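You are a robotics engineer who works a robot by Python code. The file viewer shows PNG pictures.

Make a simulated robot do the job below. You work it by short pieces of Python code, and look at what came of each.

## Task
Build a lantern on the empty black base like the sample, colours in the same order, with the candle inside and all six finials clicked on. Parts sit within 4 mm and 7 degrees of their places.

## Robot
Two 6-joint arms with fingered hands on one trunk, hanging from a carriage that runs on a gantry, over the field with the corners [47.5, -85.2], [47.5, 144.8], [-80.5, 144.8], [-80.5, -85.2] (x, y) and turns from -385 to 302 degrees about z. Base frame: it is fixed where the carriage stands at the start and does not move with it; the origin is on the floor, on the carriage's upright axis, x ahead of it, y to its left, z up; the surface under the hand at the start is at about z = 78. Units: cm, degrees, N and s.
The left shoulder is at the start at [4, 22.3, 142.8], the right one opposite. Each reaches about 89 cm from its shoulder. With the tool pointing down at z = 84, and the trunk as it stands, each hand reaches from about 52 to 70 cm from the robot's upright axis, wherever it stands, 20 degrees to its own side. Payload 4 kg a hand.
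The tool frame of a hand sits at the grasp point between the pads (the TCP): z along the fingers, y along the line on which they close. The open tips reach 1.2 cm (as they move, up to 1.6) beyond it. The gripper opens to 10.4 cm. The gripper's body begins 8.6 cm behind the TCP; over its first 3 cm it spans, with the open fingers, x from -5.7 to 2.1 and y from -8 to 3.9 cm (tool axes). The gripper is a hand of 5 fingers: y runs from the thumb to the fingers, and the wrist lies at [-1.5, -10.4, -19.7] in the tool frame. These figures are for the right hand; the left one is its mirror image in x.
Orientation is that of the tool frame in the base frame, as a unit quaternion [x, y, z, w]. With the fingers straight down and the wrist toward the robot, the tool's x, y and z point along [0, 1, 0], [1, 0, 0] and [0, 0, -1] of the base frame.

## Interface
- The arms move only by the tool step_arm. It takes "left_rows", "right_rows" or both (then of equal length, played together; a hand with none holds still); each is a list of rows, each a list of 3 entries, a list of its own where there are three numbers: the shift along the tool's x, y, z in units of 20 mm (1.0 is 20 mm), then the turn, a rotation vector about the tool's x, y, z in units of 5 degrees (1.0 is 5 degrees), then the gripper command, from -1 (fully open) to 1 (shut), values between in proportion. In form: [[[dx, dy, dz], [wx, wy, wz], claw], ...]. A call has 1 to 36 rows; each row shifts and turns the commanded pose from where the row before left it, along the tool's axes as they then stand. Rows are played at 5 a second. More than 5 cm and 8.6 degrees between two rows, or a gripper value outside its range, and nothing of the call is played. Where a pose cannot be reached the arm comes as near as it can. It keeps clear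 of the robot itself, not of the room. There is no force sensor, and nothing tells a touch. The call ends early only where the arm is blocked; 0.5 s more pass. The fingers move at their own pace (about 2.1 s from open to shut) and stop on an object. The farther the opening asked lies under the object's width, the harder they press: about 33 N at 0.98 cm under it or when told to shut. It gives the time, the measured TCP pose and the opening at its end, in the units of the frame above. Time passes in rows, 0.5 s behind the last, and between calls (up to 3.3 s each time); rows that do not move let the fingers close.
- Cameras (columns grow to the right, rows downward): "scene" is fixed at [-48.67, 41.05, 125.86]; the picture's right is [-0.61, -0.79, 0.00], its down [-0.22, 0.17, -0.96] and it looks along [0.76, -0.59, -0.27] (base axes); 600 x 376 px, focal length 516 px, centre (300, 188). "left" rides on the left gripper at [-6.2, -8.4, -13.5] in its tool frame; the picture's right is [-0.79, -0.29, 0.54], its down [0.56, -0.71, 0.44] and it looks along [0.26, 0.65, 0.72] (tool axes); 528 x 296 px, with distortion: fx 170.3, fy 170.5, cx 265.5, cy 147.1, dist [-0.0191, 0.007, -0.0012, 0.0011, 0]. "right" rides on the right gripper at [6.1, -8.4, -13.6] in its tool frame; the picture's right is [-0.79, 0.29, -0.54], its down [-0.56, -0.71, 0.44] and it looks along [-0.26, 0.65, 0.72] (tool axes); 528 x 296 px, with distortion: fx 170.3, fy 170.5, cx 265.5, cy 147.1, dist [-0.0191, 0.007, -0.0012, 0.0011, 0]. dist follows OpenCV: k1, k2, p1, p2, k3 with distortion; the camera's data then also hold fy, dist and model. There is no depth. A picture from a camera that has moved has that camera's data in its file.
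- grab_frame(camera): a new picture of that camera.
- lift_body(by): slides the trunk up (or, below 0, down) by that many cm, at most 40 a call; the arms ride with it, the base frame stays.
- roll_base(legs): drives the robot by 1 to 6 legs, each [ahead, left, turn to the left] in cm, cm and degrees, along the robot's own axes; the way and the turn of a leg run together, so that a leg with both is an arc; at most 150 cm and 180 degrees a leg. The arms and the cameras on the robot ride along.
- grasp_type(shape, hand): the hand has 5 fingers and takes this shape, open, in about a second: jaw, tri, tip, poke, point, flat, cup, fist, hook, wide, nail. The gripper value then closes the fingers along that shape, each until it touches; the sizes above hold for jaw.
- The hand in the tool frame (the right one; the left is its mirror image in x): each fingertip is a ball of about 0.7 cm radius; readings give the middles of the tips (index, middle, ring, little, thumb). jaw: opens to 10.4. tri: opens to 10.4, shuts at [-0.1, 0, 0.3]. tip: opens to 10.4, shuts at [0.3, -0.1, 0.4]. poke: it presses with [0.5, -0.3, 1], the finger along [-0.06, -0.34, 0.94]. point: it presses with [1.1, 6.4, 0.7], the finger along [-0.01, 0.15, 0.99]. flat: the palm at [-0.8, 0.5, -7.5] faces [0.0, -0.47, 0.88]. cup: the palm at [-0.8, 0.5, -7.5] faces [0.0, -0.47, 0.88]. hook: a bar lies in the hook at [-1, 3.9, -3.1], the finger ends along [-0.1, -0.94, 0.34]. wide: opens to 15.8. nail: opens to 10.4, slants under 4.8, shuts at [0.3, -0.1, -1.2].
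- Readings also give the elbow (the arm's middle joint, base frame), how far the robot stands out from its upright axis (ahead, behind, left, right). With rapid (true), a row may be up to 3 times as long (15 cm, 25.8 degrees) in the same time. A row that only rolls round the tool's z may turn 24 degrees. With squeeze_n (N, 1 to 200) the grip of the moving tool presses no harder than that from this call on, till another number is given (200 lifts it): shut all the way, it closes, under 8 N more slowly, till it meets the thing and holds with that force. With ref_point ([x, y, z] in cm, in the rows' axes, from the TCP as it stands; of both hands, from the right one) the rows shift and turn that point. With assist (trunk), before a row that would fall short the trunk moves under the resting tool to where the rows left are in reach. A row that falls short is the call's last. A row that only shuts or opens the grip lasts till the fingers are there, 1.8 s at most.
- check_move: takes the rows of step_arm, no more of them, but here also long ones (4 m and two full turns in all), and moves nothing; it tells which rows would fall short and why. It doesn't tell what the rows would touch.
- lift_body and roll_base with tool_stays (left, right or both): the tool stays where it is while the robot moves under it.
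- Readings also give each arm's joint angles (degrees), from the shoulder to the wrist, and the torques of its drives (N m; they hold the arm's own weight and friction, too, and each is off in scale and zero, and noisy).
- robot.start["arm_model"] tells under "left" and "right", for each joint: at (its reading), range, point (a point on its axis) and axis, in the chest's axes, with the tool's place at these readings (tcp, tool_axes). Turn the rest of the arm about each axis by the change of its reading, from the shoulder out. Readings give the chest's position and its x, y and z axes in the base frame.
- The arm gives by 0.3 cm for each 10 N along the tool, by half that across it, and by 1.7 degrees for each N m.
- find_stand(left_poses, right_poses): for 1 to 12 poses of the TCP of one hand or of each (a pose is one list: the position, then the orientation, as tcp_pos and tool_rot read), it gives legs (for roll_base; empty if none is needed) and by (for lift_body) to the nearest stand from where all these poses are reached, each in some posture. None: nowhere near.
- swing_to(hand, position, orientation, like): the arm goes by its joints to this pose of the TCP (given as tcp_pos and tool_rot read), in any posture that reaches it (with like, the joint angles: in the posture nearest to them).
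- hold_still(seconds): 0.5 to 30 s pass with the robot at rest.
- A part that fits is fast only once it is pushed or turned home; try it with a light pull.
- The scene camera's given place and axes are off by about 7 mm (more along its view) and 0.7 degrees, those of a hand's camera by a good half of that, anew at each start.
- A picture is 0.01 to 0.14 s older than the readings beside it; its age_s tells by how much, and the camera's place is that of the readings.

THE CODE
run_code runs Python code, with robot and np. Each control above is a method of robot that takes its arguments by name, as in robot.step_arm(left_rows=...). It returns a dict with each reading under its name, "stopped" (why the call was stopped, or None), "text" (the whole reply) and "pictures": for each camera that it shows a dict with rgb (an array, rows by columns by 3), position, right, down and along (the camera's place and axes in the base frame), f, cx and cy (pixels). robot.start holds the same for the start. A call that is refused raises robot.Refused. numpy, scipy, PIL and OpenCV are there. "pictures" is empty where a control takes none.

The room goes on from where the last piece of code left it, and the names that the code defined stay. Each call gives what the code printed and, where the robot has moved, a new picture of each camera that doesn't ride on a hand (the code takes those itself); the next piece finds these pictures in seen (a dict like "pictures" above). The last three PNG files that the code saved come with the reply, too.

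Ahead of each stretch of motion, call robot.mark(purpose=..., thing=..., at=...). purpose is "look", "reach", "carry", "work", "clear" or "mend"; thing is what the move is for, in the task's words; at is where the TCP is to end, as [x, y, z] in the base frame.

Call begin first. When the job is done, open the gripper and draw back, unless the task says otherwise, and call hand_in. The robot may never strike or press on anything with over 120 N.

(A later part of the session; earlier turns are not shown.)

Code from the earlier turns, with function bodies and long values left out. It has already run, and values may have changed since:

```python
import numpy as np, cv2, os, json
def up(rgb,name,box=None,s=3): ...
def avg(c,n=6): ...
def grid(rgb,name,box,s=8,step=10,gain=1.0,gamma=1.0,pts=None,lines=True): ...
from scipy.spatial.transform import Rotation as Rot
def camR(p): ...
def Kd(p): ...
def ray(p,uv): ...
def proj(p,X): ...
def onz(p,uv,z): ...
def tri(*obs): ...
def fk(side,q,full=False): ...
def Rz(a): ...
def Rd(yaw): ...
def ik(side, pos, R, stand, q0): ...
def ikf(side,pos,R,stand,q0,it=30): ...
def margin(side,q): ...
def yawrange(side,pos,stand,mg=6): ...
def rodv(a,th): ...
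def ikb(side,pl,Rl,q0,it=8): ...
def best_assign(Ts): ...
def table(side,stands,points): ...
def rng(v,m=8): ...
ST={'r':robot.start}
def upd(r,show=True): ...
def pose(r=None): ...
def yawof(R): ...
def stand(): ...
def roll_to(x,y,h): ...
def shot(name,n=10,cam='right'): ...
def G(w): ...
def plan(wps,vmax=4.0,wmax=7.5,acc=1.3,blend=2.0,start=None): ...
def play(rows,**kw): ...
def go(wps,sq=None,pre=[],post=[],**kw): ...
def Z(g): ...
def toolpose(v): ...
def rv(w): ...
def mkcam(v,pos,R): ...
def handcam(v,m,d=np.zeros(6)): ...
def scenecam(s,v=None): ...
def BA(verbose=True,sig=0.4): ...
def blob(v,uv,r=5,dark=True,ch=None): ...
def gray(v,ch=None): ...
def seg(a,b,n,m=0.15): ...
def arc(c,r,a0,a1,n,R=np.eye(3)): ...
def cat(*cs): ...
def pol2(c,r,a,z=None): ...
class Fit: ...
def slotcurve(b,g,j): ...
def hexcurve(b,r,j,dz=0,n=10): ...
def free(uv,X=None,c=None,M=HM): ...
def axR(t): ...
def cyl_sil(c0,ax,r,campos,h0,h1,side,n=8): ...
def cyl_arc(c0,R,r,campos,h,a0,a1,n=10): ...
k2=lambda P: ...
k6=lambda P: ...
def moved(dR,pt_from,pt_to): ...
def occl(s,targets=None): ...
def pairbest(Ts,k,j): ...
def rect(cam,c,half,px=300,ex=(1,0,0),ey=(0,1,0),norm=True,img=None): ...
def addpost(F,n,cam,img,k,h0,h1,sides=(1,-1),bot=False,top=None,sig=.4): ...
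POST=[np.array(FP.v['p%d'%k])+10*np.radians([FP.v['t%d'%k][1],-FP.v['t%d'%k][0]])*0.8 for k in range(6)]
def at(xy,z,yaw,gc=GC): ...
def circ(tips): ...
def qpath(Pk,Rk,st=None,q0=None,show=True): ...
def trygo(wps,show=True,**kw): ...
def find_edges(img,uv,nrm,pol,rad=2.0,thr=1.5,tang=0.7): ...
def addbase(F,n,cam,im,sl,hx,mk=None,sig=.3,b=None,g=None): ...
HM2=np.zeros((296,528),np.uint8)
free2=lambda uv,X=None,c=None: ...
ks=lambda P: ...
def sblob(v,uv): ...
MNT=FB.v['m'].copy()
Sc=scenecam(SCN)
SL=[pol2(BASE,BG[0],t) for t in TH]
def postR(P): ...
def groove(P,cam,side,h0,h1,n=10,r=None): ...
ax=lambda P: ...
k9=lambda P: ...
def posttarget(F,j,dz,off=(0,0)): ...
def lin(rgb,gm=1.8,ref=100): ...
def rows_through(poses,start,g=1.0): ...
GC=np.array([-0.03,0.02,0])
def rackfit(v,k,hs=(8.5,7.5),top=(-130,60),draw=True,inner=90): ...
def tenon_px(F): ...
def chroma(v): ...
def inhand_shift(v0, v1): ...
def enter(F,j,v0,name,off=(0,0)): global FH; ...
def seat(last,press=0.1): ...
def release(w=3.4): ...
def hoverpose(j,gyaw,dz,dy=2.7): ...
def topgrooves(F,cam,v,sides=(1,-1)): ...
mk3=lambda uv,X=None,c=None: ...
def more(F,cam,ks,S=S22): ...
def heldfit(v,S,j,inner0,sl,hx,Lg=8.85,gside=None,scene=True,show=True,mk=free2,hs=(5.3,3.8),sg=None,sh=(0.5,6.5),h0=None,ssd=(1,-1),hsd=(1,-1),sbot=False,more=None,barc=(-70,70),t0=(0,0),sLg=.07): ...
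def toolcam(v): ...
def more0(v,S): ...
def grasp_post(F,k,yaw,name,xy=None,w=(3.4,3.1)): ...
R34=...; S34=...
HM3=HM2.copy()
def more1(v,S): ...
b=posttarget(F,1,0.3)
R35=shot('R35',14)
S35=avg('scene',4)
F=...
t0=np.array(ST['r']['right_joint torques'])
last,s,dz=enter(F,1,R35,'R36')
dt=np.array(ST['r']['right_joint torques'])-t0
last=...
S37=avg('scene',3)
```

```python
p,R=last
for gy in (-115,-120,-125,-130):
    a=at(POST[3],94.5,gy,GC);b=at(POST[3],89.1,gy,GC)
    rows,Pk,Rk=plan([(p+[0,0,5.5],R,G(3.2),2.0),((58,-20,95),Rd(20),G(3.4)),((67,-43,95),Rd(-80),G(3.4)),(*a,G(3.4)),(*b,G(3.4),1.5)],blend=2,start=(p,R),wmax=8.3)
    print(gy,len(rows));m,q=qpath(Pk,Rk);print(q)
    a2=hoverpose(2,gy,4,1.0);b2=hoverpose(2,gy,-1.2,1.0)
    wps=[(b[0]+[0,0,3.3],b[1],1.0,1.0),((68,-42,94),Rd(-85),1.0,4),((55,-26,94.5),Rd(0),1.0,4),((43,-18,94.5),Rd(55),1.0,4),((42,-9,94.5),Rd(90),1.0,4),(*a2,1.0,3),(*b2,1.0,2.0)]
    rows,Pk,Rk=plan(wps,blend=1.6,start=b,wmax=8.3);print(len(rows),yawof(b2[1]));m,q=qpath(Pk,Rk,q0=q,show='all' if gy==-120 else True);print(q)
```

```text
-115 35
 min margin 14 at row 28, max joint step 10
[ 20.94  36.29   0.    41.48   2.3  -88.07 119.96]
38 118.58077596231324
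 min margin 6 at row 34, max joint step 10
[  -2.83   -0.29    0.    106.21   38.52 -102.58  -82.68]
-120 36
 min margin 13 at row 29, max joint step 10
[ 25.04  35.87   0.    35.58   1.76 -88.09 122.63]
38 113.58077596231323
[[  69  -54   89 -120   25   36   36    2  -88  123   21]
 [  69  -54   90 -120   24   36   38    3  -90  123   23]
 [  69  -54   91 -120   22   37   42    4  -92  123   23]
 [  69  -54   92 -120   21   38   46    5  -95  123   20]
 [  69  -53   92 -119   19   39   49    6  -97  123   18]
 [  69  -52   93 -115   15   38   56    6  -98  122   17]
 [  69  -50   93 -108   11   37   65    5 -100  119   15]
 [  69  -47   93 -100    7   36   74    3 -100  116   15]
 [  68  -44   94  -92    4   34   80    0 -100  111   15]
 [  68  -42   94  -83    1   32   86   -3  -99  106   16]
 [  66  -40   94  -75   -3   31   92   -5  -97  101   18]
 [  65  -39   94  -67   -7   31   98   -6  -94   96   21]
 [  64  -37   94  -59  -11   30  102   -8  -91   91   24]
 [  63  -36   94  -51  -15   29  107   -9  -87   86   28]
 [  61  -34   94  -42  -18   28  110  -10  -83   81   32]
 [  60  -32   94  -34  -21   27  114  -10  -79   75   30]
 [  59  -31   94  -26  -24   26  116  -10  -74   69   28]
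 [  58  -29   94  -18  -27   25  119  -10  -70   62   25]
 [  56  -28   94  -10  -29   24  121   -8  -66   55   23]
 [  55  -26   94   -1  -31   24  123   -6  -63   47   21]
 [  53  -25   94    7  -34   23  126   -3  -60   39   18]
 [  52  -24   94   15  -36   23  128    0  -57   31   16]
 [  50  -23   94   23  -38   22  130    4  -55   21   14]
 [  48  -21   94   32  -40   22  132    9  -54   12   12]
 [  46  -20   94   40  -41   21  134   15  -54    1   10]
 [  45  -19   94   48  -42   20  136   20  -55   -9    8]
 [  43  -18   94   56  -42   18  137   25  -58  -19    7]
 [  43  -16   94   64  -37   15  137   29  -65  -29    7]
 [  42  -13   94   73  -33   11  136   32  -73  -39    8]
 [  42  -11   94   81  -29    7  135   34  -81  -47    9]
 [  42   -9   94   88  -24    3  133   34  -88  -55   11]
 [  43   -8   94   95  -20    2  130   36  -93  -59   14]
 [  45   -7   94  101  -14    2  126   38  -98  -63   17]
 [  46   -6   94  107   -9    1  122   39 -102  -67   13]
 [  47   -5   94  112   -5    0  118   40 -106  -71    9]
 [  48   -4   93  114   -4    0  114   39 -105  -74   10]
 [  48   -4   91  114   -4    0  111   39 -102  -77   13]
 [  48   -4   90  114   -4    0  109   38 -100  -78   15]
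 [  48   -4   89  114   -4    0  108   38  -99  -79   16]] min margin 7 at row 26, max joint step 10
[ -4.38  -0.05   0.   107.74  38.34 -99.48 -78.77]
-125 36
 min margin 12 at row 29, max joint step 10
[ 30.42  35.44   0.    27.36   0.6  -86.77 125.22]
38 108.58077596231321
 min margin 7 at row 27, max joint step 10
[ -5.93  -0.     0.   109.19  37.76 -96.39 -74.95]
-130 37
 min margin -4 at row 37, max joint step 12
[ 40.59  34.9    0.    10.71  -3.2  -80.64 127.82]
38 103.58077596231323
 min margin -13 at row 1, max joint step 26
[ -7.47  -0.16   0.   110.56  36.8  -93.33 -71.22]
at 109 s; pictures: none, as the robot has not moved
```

```python
p,R=last;gy=-121
robot.mark(purpose='clear',thing='post',at=[54,-1.9,94.6])
release(3.2)
robot.mark(purpose='reach',thing='post',at=[69.5,-53.9,89.2])
POST[3]=np.array([69.54,-53.83])
a=at(POST[3],94.3,gy,GC);b=at(POST[3],93.0,gy,GC)
if trygo([(p+[0,0,5.5],R,G(3.2),2.5),((58,-20,95),Rd(20),G(3.4)),((67,-43,95),Rd(-80),G(3.4)),(*a,G(3.4)),(*b,G(3.4),1.5)],blend=2,start=(p,R),wmax=8.4):
    R38=shot('R38',12); up(R38['rgb'],'b.png',None,3); F=rackfit(R38,3)
```

```text
t 110.5 pos [54.07 -2.   88.91] yaw 96.88 ztilt [1.2  0.99] w 3.21 q [  1.  -0.   0. 101.  35. -87. -68.] stand [9.11, -5.39, 26.6] 142.81  
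 min margin 13 at row 28, max joint step 10
t 117.3 pos [ 69.63 -53.89  92.96] yaw -120.96 ztilt [-0.25 -0.05] w 3.27 q [ 20.  39.   0.  48.   6. -98. 124.] stand [9.11, -5.39, 26.6] 142.81  
   rows 32 err [ 0.05 -0.06 -0.04] [-0.05  0.25  0.04]
  p [ 69.623 -53.823] +- [0.03 0.02]
  z [90.263] +- [0.04]
  t [-0.029 -0.011] +- [0.1  0.12]
  r [1.032] +- [0.01]
  s- n10 0.00/0.12; s+ n10 0.02/0.07; top n13 0.01/0.27; far n4 -0.07/0.20
  vs map [0.08 0.01]
at 117 s; pictures: scene, b.png, a.png
```

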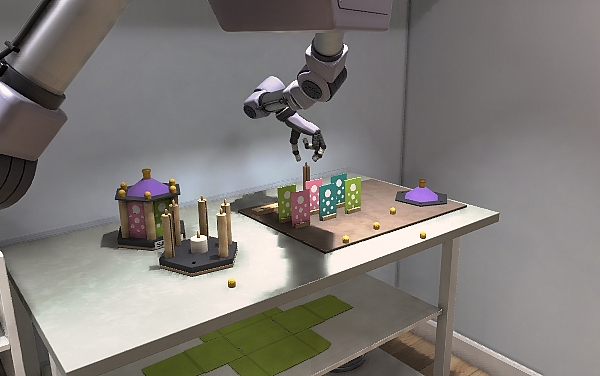

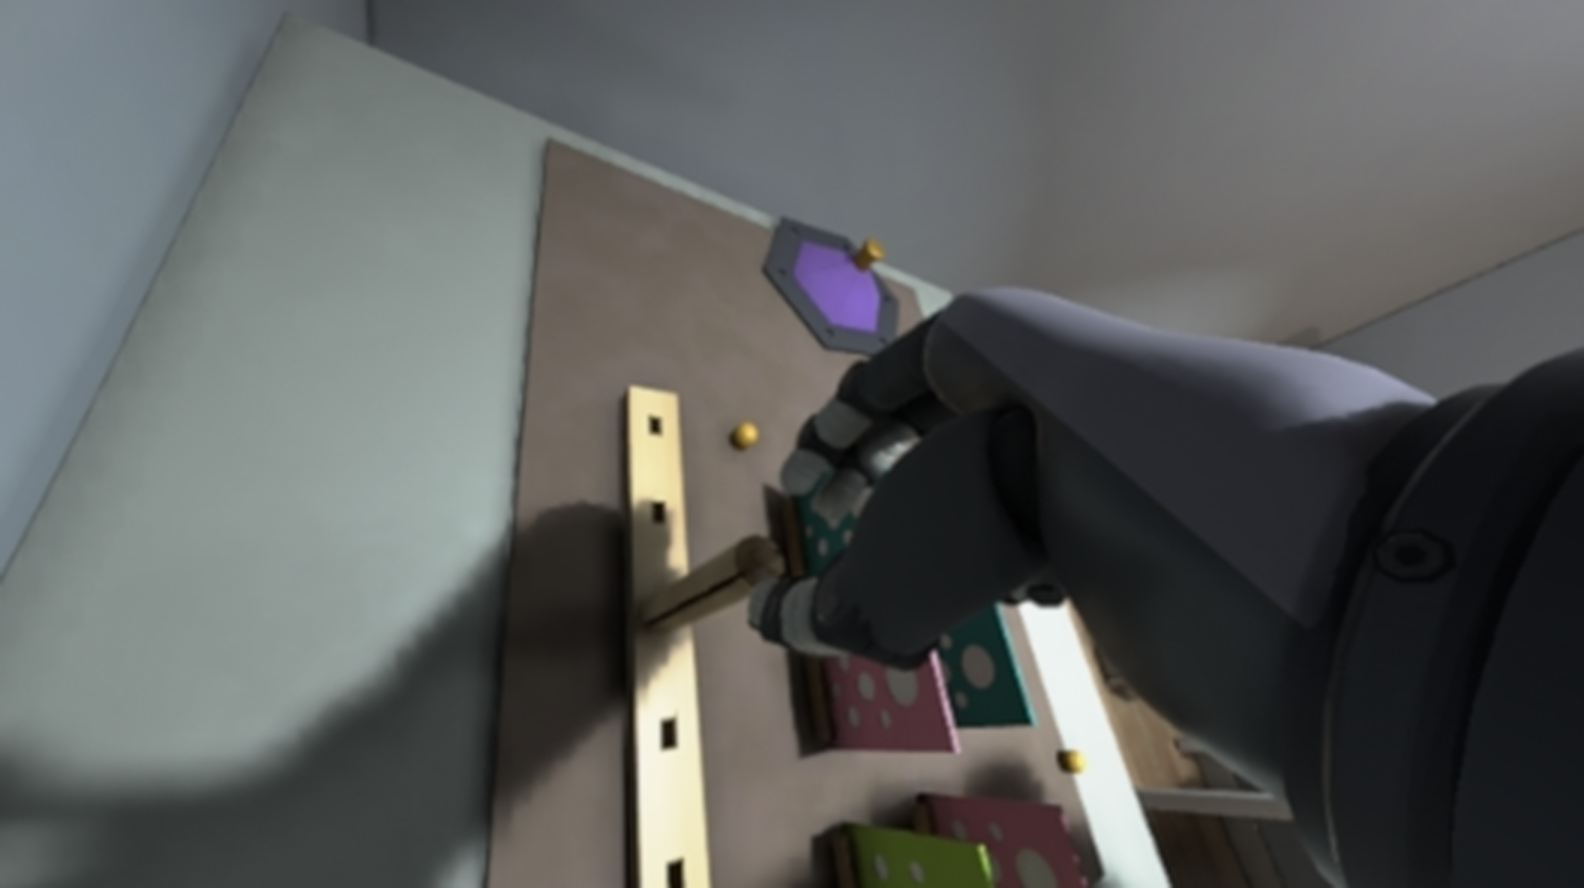

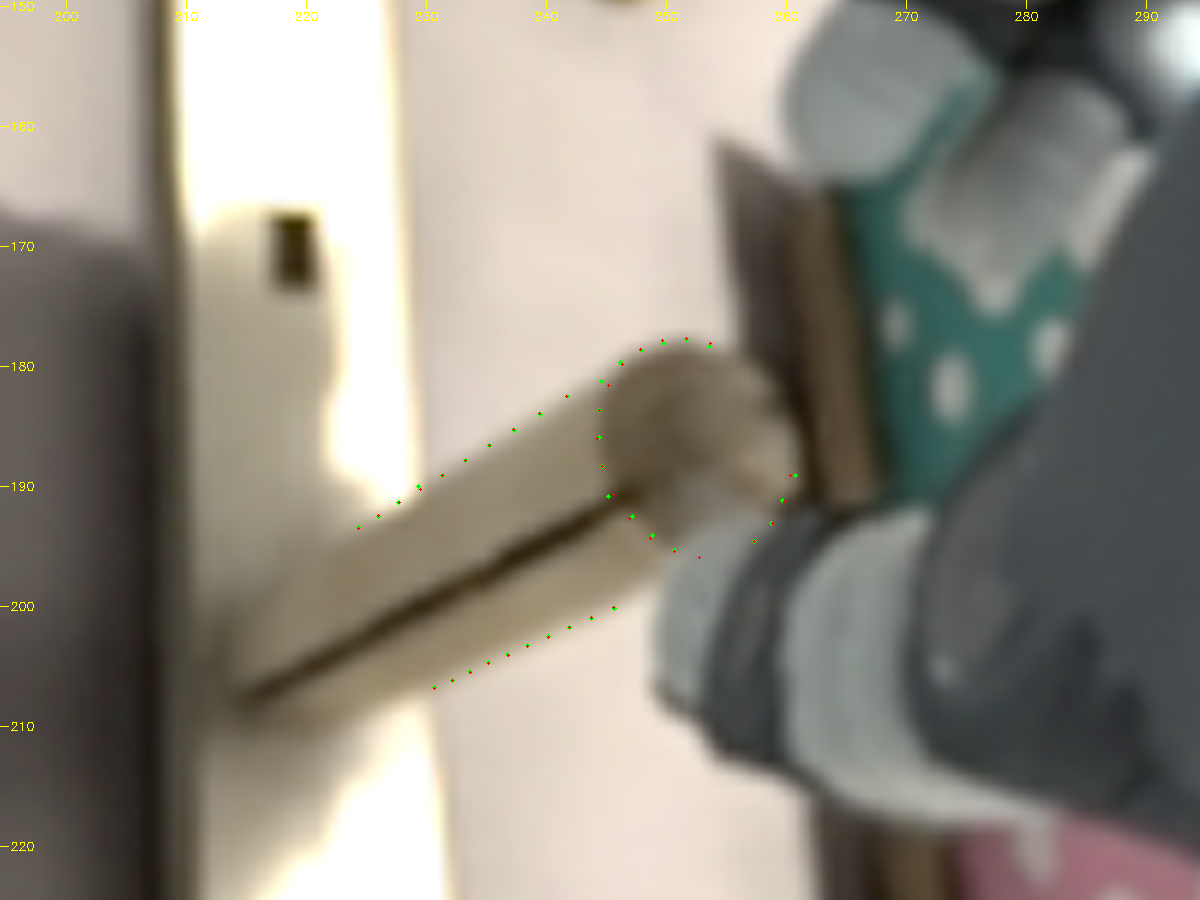

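```python
FOOT=np.array([-.1,-.05,8.83]);AXT=np.array([-.05,-.08,8.55]);AXT/=np.linalg.norm(AXT)
(p,R),cc=grasp_post(F,3,gy,'R39',w=(3.1,2.8))
a=hoverpose(2,gy,3,0);b=hoverpose(2,gy,0.6,0)
wps=[(p+[0,0,3.0],R,1.0,1.1),((68,-42,94),Rd(-85),1.0,4),((55,-26,94.3),Rd(0),1.0,4),((43.2,-18,94.3),Rd(55),1.0,4),((42.3,-9,94.3),Rd(90),1.0,4),(*a,1.0,3.5),(*b,1.0,2.0)]
rows,Pk,Rk=plan(wps,blend=1.6,start=(p,R),wmax=8.5,acc=1.6);print(len(rows))
if abs(cc[0][0])<.3 and 1.4<cc[1]<1.72 and len(rows)<=36:
    robot.mark(purpose='carry',thing='post',at=[float(b[0][0]),float(b[0][1]),89.2])
    if trygo(wps,blend=1.6,start=(p,R),wmax=8.5,acc=1.6):
        R40=shot('R40',14);print(R40['tips'],circ(R40['tips'])); S40=avg('scene',4)
        grid(R40['rgb'],'a.png',(100,100,360,296),6,gain=1.6,gamma=0.75); grid(S40['rgb'],'b.png',(150,175,240,275),12,gain=1.1,gamma=0.8)
```

```text
t 119.9 pos [ 69.67 -53.79  89.12] yaw -120.96 ztilt [ 0.22 -0.06] w 1.72 q [ 26.  36.   0.  35.   2. -88. 124.] stand [9.11, -5.39, 26.6] 142.81  
   rows 5 err [ 0.01  0.03 -0.03] [-0.06 -0.22  0.04]
  tips [[0.7, 1.42, 0.38], [-1.0, 1.35, 0.27], [-0.06, -1.62, 0.29]] (array([-0.09,  0.  ]), np.float64(1.6236139201814015)) [ 69.67 -53.81  89.15] [-0.07  0.06  8.95]
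34
 min margin 8 at row 25, max joint step 11
t 127.2 pos [47.66 -3.98 90.97] yaw 111.32 ztilt [-0.35  0.63] w 1.54 q [  -5.   -1.    0.  112.   37. -100.  -76.] stand [9.11, -5.38, 26.6] 142.81  
   rows 34 err [0.13 0.5  0.05] [ 0.26 -0.15 -0.27]
[[ 0.7   1.42  0.38]
 [-1.06  1.26  0.39]
 [-2.73 -0.43 -6.46]
 [-4.34 -0.73 -6.98]
 [ 0.   -1.55  0.34]] (array([-0.06,  0.03]), np.float64(1.5830665084777578))
at 127 s; pictures: scene, a.png, b.png
```

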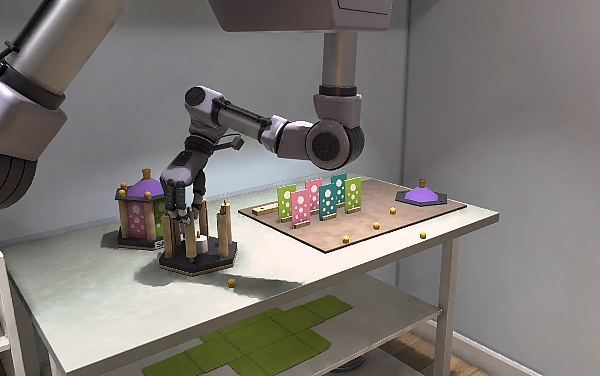

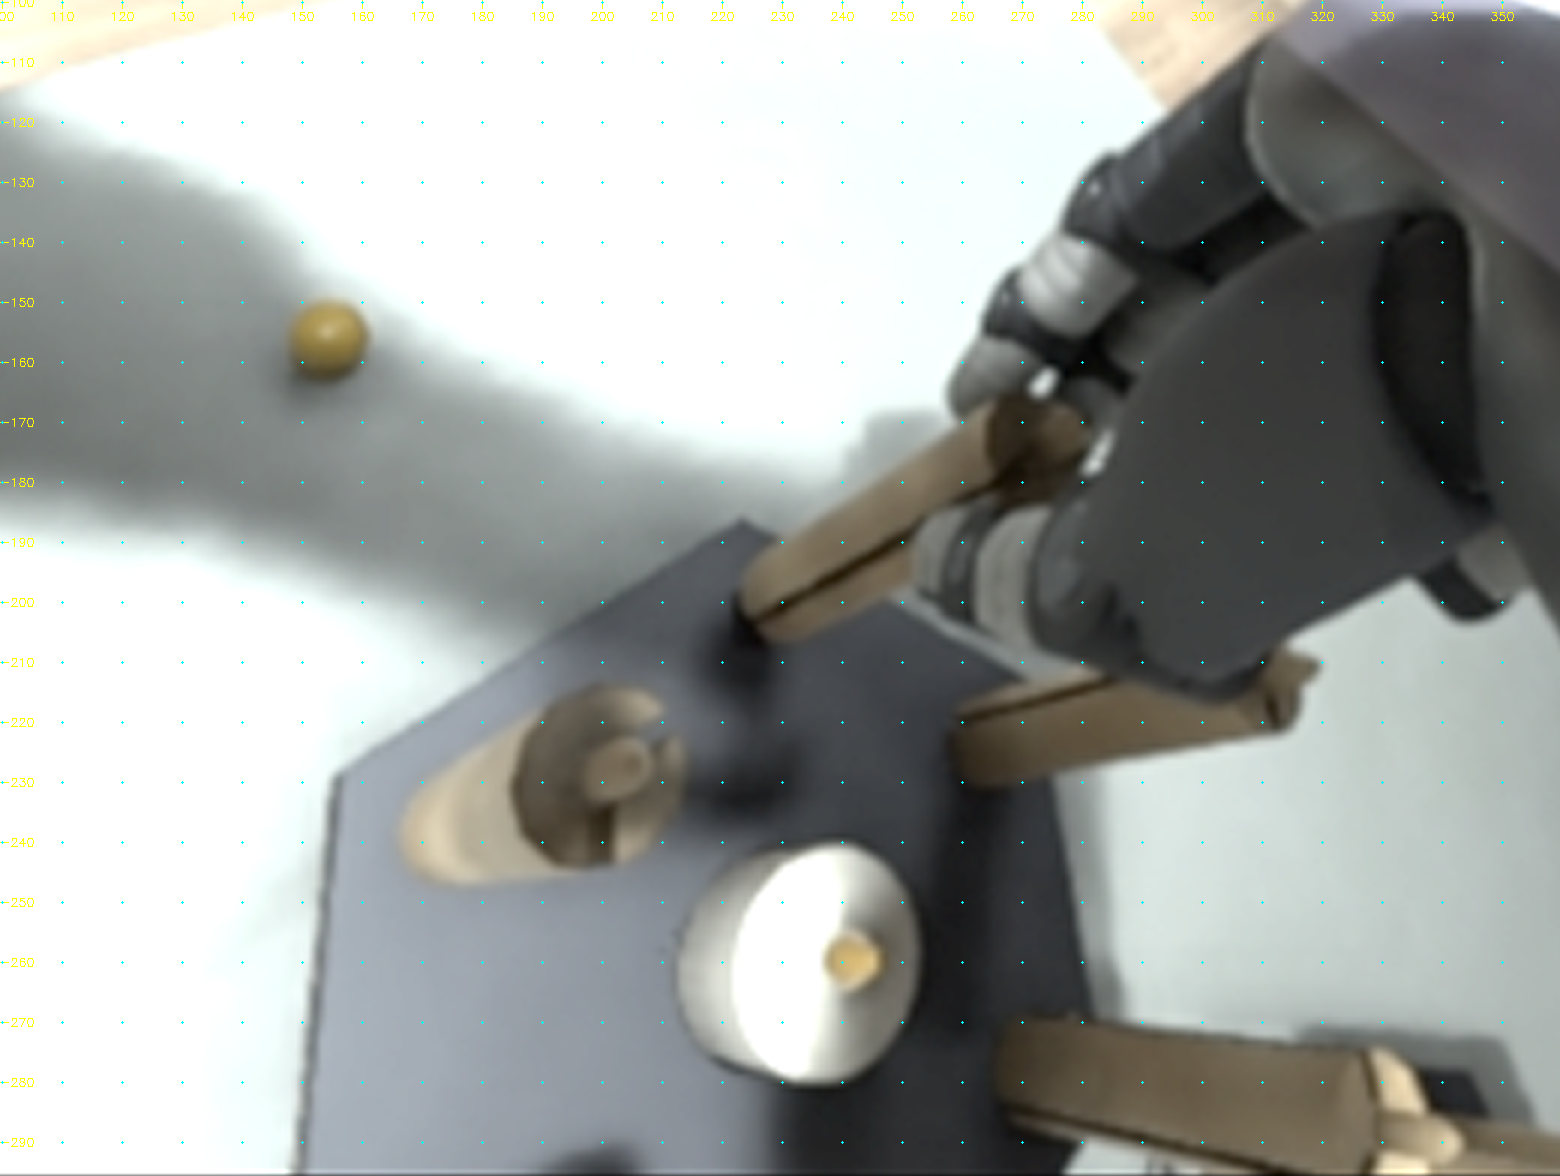

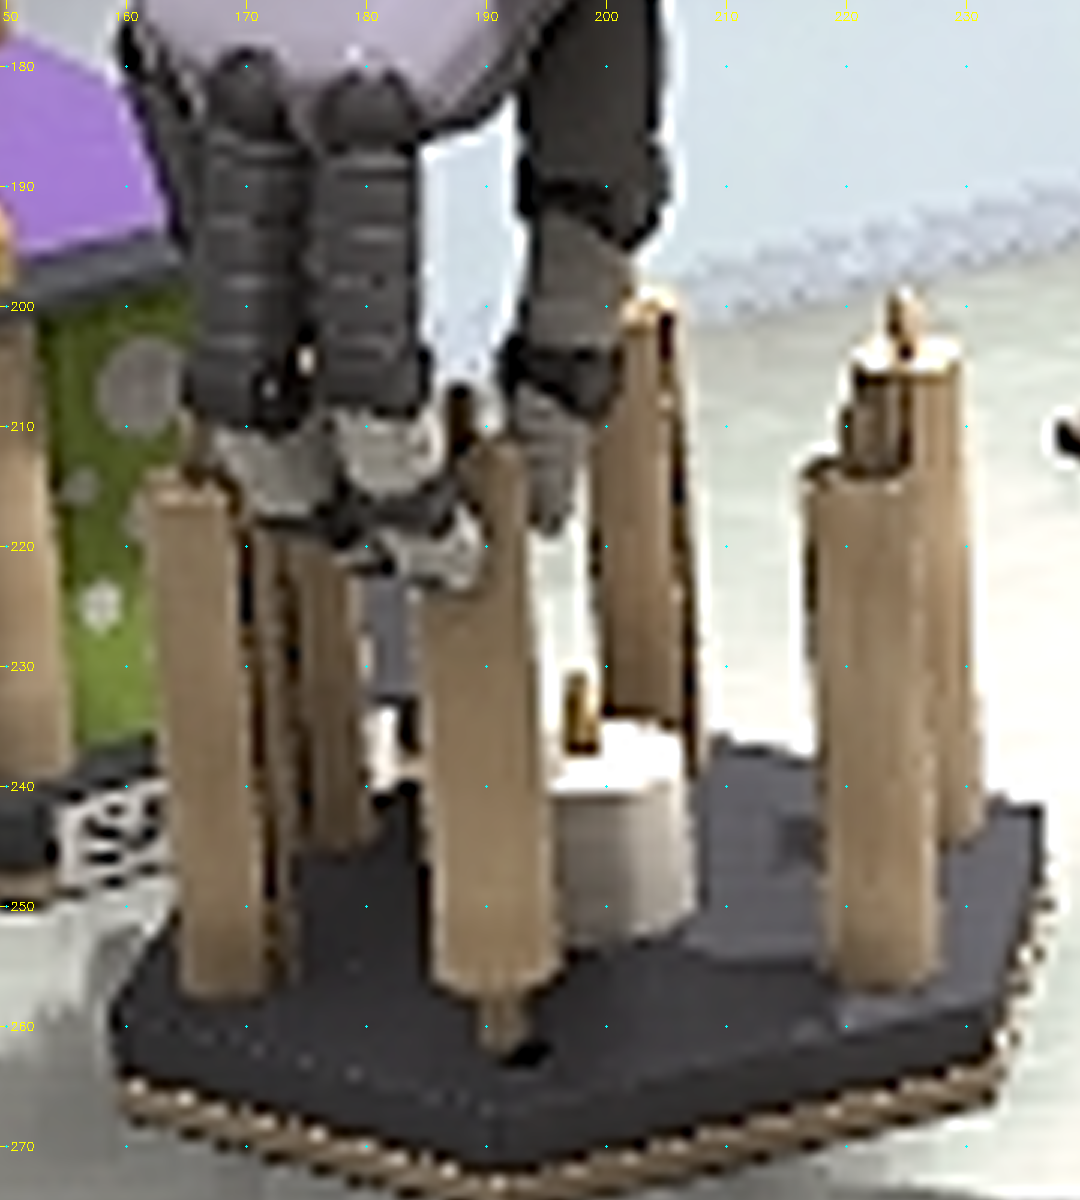

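```python
HM3=HM2.copy();cv2.fillPoly(HM3,[np.array([(252,210),(320,205),(320,228),(255,234)]),np.array([(260,265),(350,268),(350,296),(260,296)]),np.array([(183,211),(216,211),(216,248),(163,250),(163,232)])],1)
def more2(v,S):
    def more(F,cam,ks):
        ax=lambda P:axR(P['t'])[:,2]
        F.edge('Ssil-',ks,lambda P:cyl_sil(P['h'],ax(P),1.06,Sc['position'],.2,3.6,-1,12),lin(S['rgb'],1.5),thr=3,sig=.3)
        F.edge('Ssil+',ks,lambda P:cyl_sil(P['h'],ax(P),1.05,Sc['position'],4.3,8,1,12),lin(S['rgb'],1.2),thr=3,sig=.3)
        F.edge('Ssil+b',ks,lambda P:cyl_sil(P['h'],ax(P),1.06,Sc['position'],.05,.4,1,2),lin(S['rgb'],1.5),thr=3,sig=.3)
        F.edge('Sbot',ks,lambda P:cat(cyl_arc(P['h'],axR(P['t']),1.06,Sc['position'],0,-65,-30,3),cyl_arc(P['h'],axR(P['t']),1.06,Sc['position'],0,30,65,3)),lin(S['rgb'],1.5),thr=4,sig=.4)
    return more
F=heldfit(R40,S40,2,322,[],[0,1,2],Lg=8.82,gside=-1,hs=(6.0,3.8),mk=mk3,h0=SL[2]+[.1,0.4,1.8],ssd=(),more=more2(R40,S40))
F.draw(R40,'a.png',(150,160,300,280),9,1.5,.75,'H');F.draw(S40,'b.png',(172,205,212,268),18,1.3,.8,'S')
print(tenon_px(F))
```

```text
d [ 0.018  0.07  -0.002  0.032  0.034 -0.043] +- [0.02 0.03 0.04 0.1  0.09 0.09]
  h [47.582 -4.039 82.061] +- [0.02 0.02 0.04]
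  t [0.211 0.314] +- [0.27 0.23]
  y [326.707] +- [0.81]
  r [1.06] +- [0.]
  rs [1.045] +- [0.01]
  Hh0 n5 -0.11/0.05; Hh2 n10 0.00/0.13; Hsil- n10 0.07/0.17; Hsil+ n10 0.08/0.08; Hbot n12 -0.13/0.17; Hgr n10 -0.01/0.10; Ssil- n12 -0.23/0.19; Ssil+ n12 -0.10/0.15; Ssil+b n2 -0.04/0.03; Sbot n6 0.16/0.08
  tipres [ 0.49 -0.6   0.52] in tool [-0.04 -0.11  8.86] tenon tip - slot [0.01 0.4  0.57] yaw err 4.4 tilt [0.21 0.31]
[[190.3, 259.47], [193.16, 259.35], [189.66, 261.62], [192.55, 261.49]]
at 127 s; pictures: a.png, b.png
```

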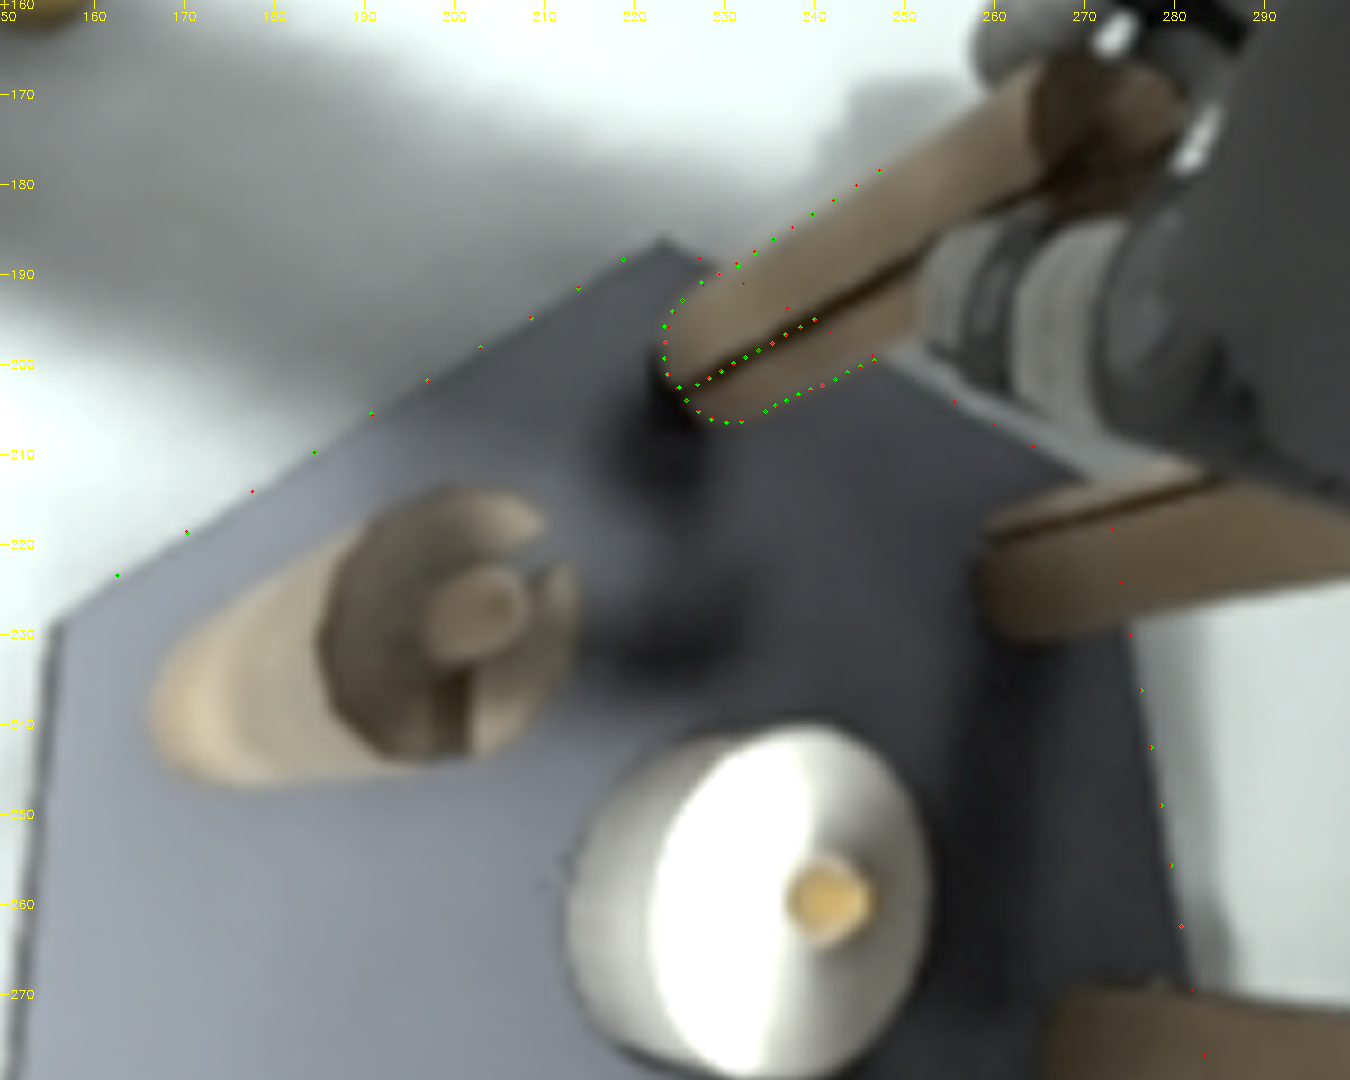

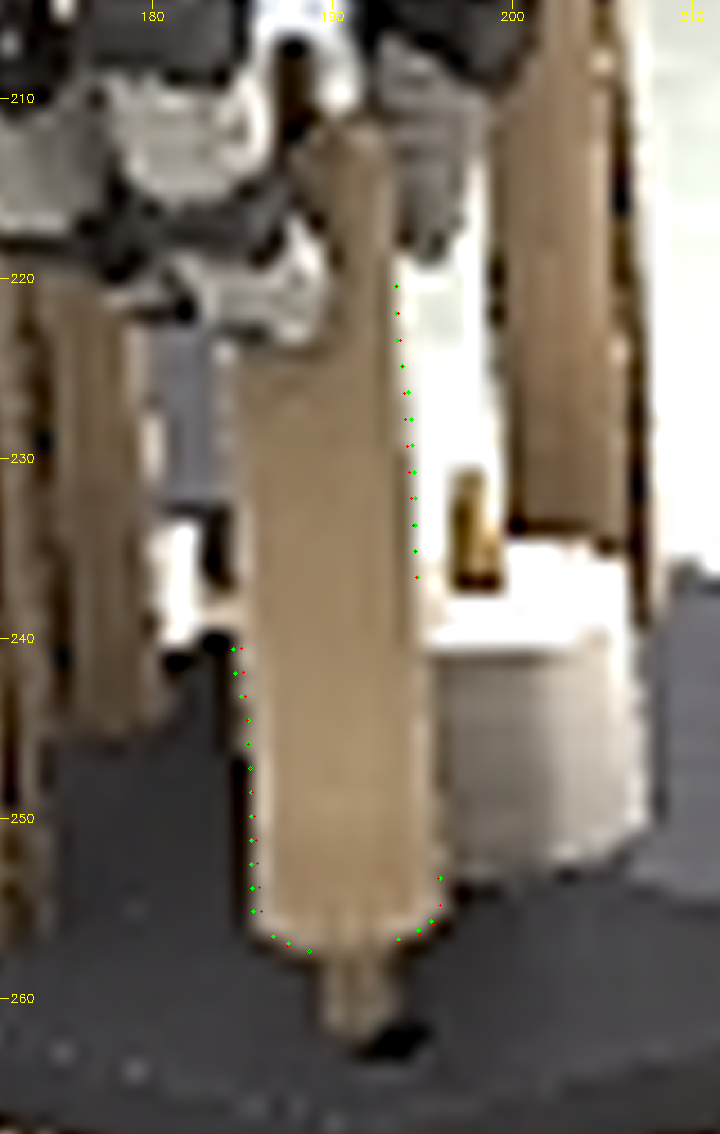

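```python
robot.mark(purpose="carry", thing="post", at=[float(SL[2][0]),float(SL[2][1]),89.3])
b=posttarget(F,2,0.3); go([(*b,1.0)],vmax=0.5,wmax=1.7,acc=0.3,start=(F.c['tp'],F.c['tR']))
R41=shot('R41',14); S41=avg('scene',4)
F=heldfit(R41,S41,2,322,[],[0,1,2],Lg=8.84,gside=-1,hs=(6.0,3.8),mk=mk3,h0=SL[2]+[0,0,1.48],ssd=(),more=more2(R41,S41))
```

```text
t 128.6 pos [47.64 -4.57 90.71] yaw 106.80 ztilt [0.06 0.36] w 1.6 q [ -7.  -1.   0. 113.  36. -97. -73.] stand [9.11, -5.39, 26.6] 142.81  
   rows 5 err [ 0.14 -0.16  0.07] [-0.1  -0.03 -0.03]
  d [-0.061  0.001 -0.021  0.022  0.026 -0.009] +- [0.02 0.03 0.04 0.1  0.09 0.09]
  h [47.568 -4.692 81.836] +- [0.02 0.02 0.04]
  t [-0.772  0.156] +- [0.27 0.23]
  y [321.574] +- [0.84]
  r [1.059] +- [0.]
  rs [1.045] +- [0.01]
  Hh0 n5 -0.01/0.12; Hh1 n1 0.03/0.00; Hh2 n8 0.02/0.11; Hsil- n10 0.07/0.28; Hsil+ n10 0.06/0.08; Hbot n12 -0.01/0.17; Hgr n10 -0.00/0.17; Ssil- n12 -0.07/0.13; Ssil+ n11 -0.10/0.29; Ssil+b n2 0.05/0.09; Sbot n6 -0.04/0.12
  tipres [-0.08 -0.88  0.82] in tool [-0.03 -0.16  8.9 ] tenon tip - slot [-0.   -0.27  0.35] yaw err -0.7 tilt [-0.77  0.16]
at 129 s; pictures: scene
```

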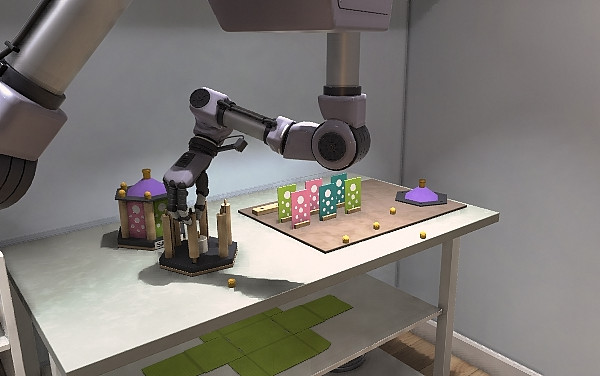

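```python
import inspect
last,s,dz=enter(F,2,R41,'R42')
S42=avg('scene',4)
```

```text
t 129.9 pos [47.58 -4.42 89.86] yaw 107.36 ztilt [0.33 0.86] w 1.59 q [ -7.  -1.   0. 112.  36. -96. -74.] stand [9.11, -5.39, 26.6] 142.81  
  tips [[0.7, 1.42, 0.38], [-0.98, 1.29, 0.21], [0.08, -1.6, 0.3]] foot shift px -0.55 pose err [ 0.05 -0.04 -0.11] torques [5.35, -1.19, 0.72, 8.85, -0.06, 0.41, 0.0] [5.05, -1.05, 0.6, 8.84, -0.01, 0.28, 0.04]
at 130 s; pictures: scene
```

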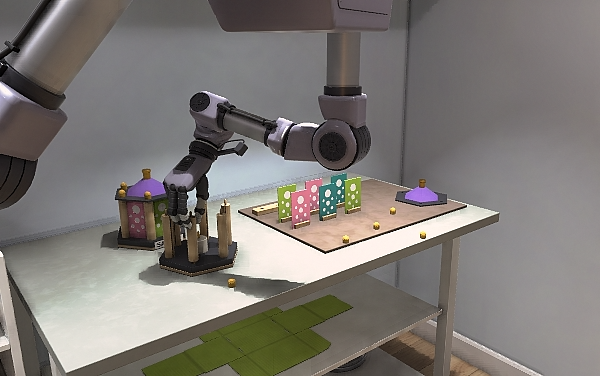

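```python
R42=shot('R42',14)
c=handcam(R41,MNT,np.zeros(6)); uv=proj(c,np.array([SL[2]]))[0]; print(uv)
box=(int(uv[0])-40,int(uv[1])-45,int(uv[0])+40,int(uv[1])+25)
grid(R41['rgb'],'a.png',box,s=10,gain=1.5,gamma=0.6,lines=False)
grid(R42['rgb'],'b.png',box,s=10,gain=1.5,gamma=0.6,lines=False)
grid(S42['rgb'],'c.png',(150,190,250,285),s=9,gain=1.3,gamma=0.7,lines=False)
```

```text
[227.06 199.39]
at 130 s; pictures: a.png, b.png, c.png
```

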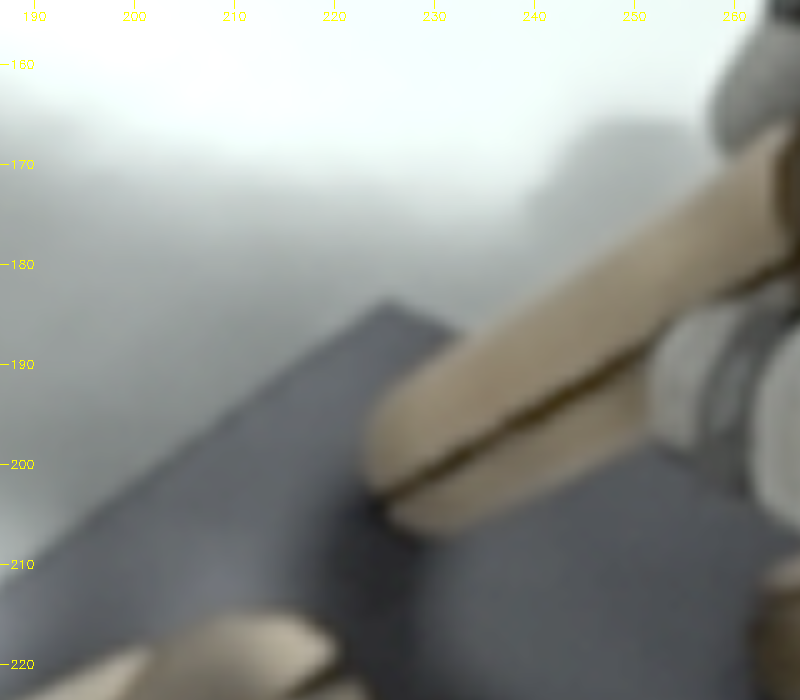

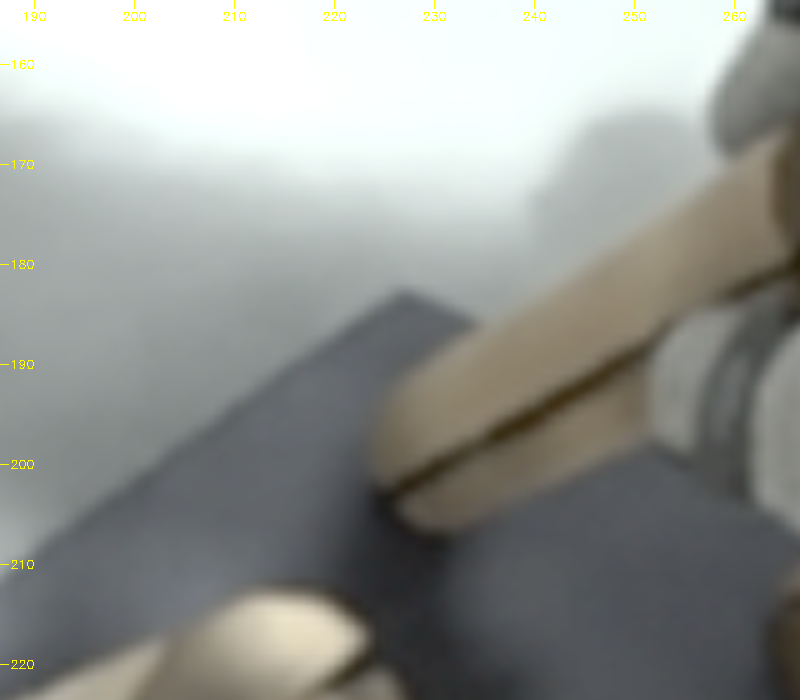

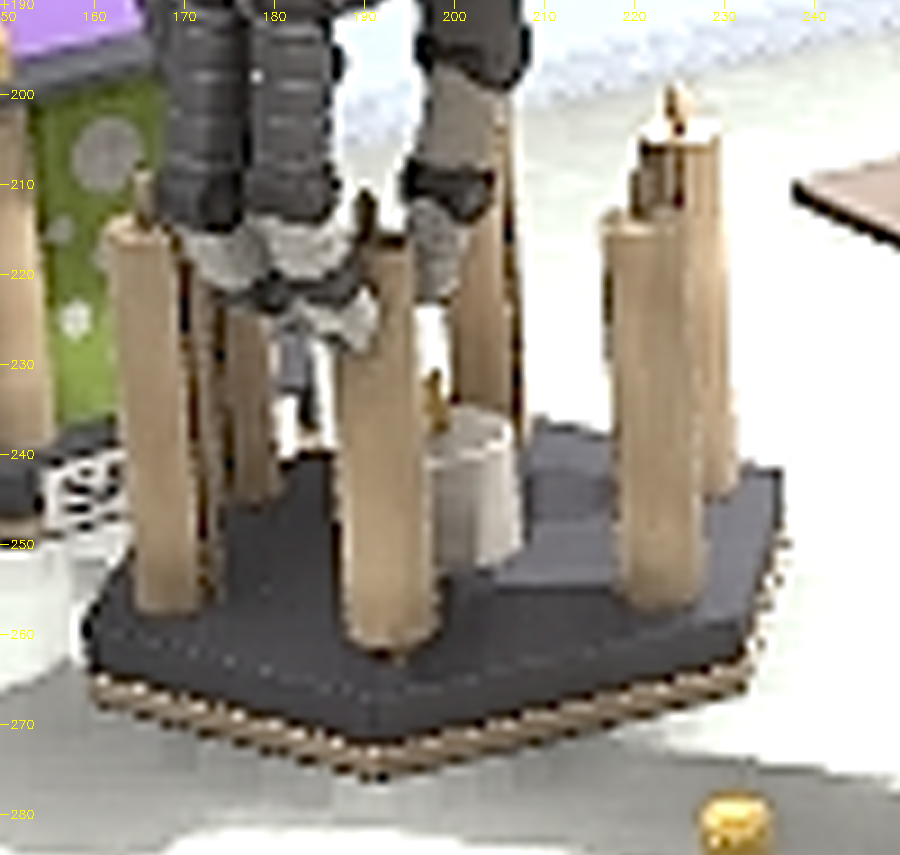

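```python
F2=heldfit(R42,S42,2,322,[],[0,1,2],Lg=8.85,gside=-1,hs=(6.0,3.8),mk=mk3,h0=SL[2]+[0,0,.8],ssd=(),more=more2(R42,S42),sLg=.3)
F1=heldfit(R41,S41,2,322,[],[0,1,2],Lg=8.85,gside=-1,hs=(6.0,3.8),mk=mk3,h0=SL[2]+[0,0,1.48],ssd=(),more=more2(R41,S41),sLg=.3)
print(R41['tips'],R42['tips'])
grid(S41['rgb'],'b.png',(175,245,215,275),s=20,gain=2,gamma=0.7,lines=False)
grid(S42['rgb'],'c.png',(175,245,215,275),s=20,gain=2,gamma=0.7,lines=False,pts=proj(Sc,np.array([SL[2]])))
```

```text
d [-0.046 -0.017  0.022  0.009  0.011  0.005] +- [0.02 0.03 0.04 0.1  0.09 0.09]
  h [47.601 -4.441 81.02 ] +- [0.02 0.02 0.04]
  t [ 0.748 -0.349] +- [0.28 0.24]
  y [321.934] +- [0.83]
  r [1.058] +- [0.]
  rs [1.045] +- [0.01]
  Hh0 n5 0.02/0.18; Hh1 n1 -0.13/0.00; Hh2 n8 0.04/0.09; Hsil- n10 0.04/0.42; Hsil+ n10 0.15/0.11; Hbot n12 0.02/0.27; Hgr n10 -0.00/0.08; Ssil- n12 -0.07/0.14; Ssil+ n12 -0.16/0.42; Ssil+b n2 -0.02/0.04; Sbot n6 0.06/0.12
  tipres [ 0.02 -0.33  0.04] in tool [-0.08 -0.07  8.86] tenon tip - slot [ 0.04  0.01 -0.47] yaw err -0.3 tilt [ 0.75 -0.35]
  d [-0.062 -0.017  0.006  0.014  0.033 -0.013] +- [0.02 0.03 0.05 0.1  0.09 0.09]
  h [47.574 -4.691 81.816] +- [0.02 0.02 0.04]
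  t [-0.619  0.107] +- [0.27 0.23]
  y [321.556] +- [0.84]
  r [1.059] +- [0.]
  rs [1.045] +- [0.01]
  Hh0 n5 -0.02/0.12; Hh1 n1 0.06/0.00; Hh2 n8 0.02/0.11; Hsil- n10 0.06/0.28; Hsil+ n10 0.06/0.08; Hbot n12 -0.01/0.17; Hgr n10 -0.00/0.17; Ssil- n12 -0.08/0.13; Ssil+ n11 -0.12/0.29; Ssil+b n2 0.05/0.08; Sbot n6 0.03/0.11
  tipres [-0.05 -0.93  0.32] in tool [-0.04 -0.14  8.95] tenon tip - slot [ 0.   -0.27  0.33] yaw err -0.7 tilt [-0.62  0.11]
[[ 0.7   1.42  0.38]
 [-1.06  1.26  0.39]
 [-2.73 -0.43 -6.46]
 [-4.34 -0.73 -6.98]
 [ 0.15 -1.43  0.14]] [[ 0.7   1.42  0.38]
 [-0.98  1.29  0.21]
 [-2.73 -0.43 -6.46]
 [-4.34 -0.73 -6.98]
 [ 0.08 -1.6   0.3 ]]
at 130 s; pictures: b.png, c.png
```

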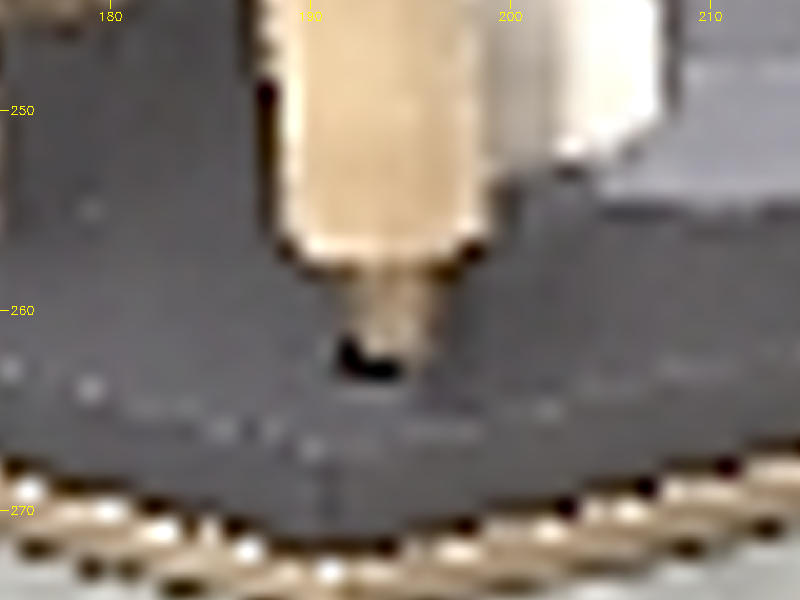

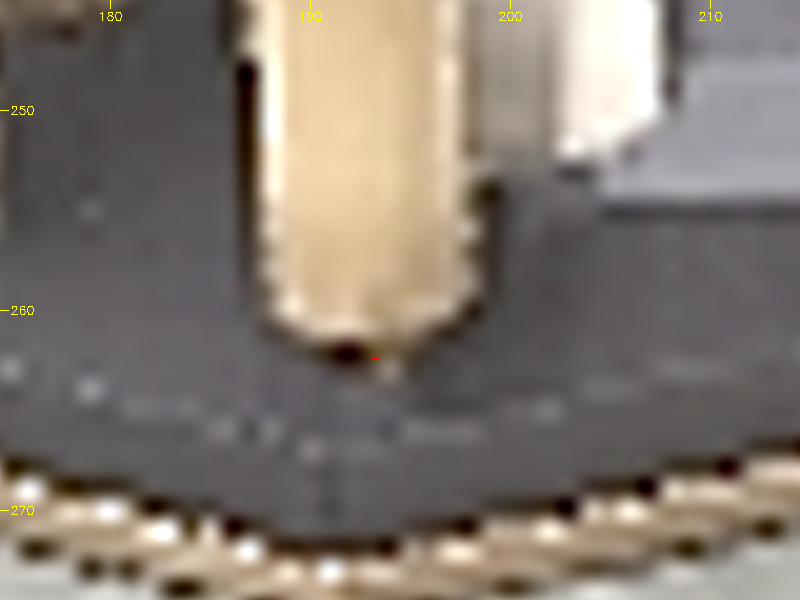

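```python
last=seat(last,.12)
S43=avg('scene',4); R43=shot('R43',10)
grid(S43['rgb'],'c.png',(150,190,250,285),s=9,gain=1.3,gamma=0.7,lines=False)
F2=heldfit(R43,S43,2,322,[],[0,1,2],Lg=8.85,gside=-1,hs=(6.0,3.8),mk=mk3,h0=SL[2]+[0,0,.05],ssd=(),more=more2(R43,S43),sLg=.3)
```

```text
t 131.1 pos [47.68 -4.46 89.1 ] yaw 107.36 ztilt [0.33 0.86] w 1.6 q [ -7.  -1.   0. 110.  36. -95. -75.] stand [9.11, -5.39, 26.6] 142.82  
  torques [3.72, 0.63, 0.51, 7.3, -0.15, 0.11, -0.01] tips [[0.74, 1.41, 0.4], [-0.98, 1.29, 0.21], [0.08, -1.6, 0.3]]
  d [-0.061  0.008  0.015  0.021  0.041 -0.047] +- [0.02 0.03 0.04 0.1  0.09 0.09]
  h [47.547 -4.446 80.378] +- [0.02 0.02 0.04]
  t [0.709 0.728] +- [0.29 0.24]
  y [322.606] +- [0.84]
  r [1.059] +- [0.]
  rs [1.045] +- [0.01]
  Hh0 n5 -0.04/0.16; Hh1 n1 -0.00/0.00; Hh2 n9 0.03/0.15; Hsil- n10 0.12/0.32; Hsil+ n10 0.01/0.10; Hbot n9 -0.06/0.22; Hgr n10 -0.00/0.13; Ssil- n12 -0.19/0.17; Ssil+ n12 -0.21/0.44; Ssil+b n2 -0.19/0.01; Sbot n6 0.09/0.09
  tipres [-0.3  -1.14 -0.3 ] in tool [ 0.06 -0.09  8.76] tenon tip - slot [-0.04  0.   -1.11] yaw err 0.3 tilt [0.71 0.73]
at 131 s; pictures: scene, c.png
```

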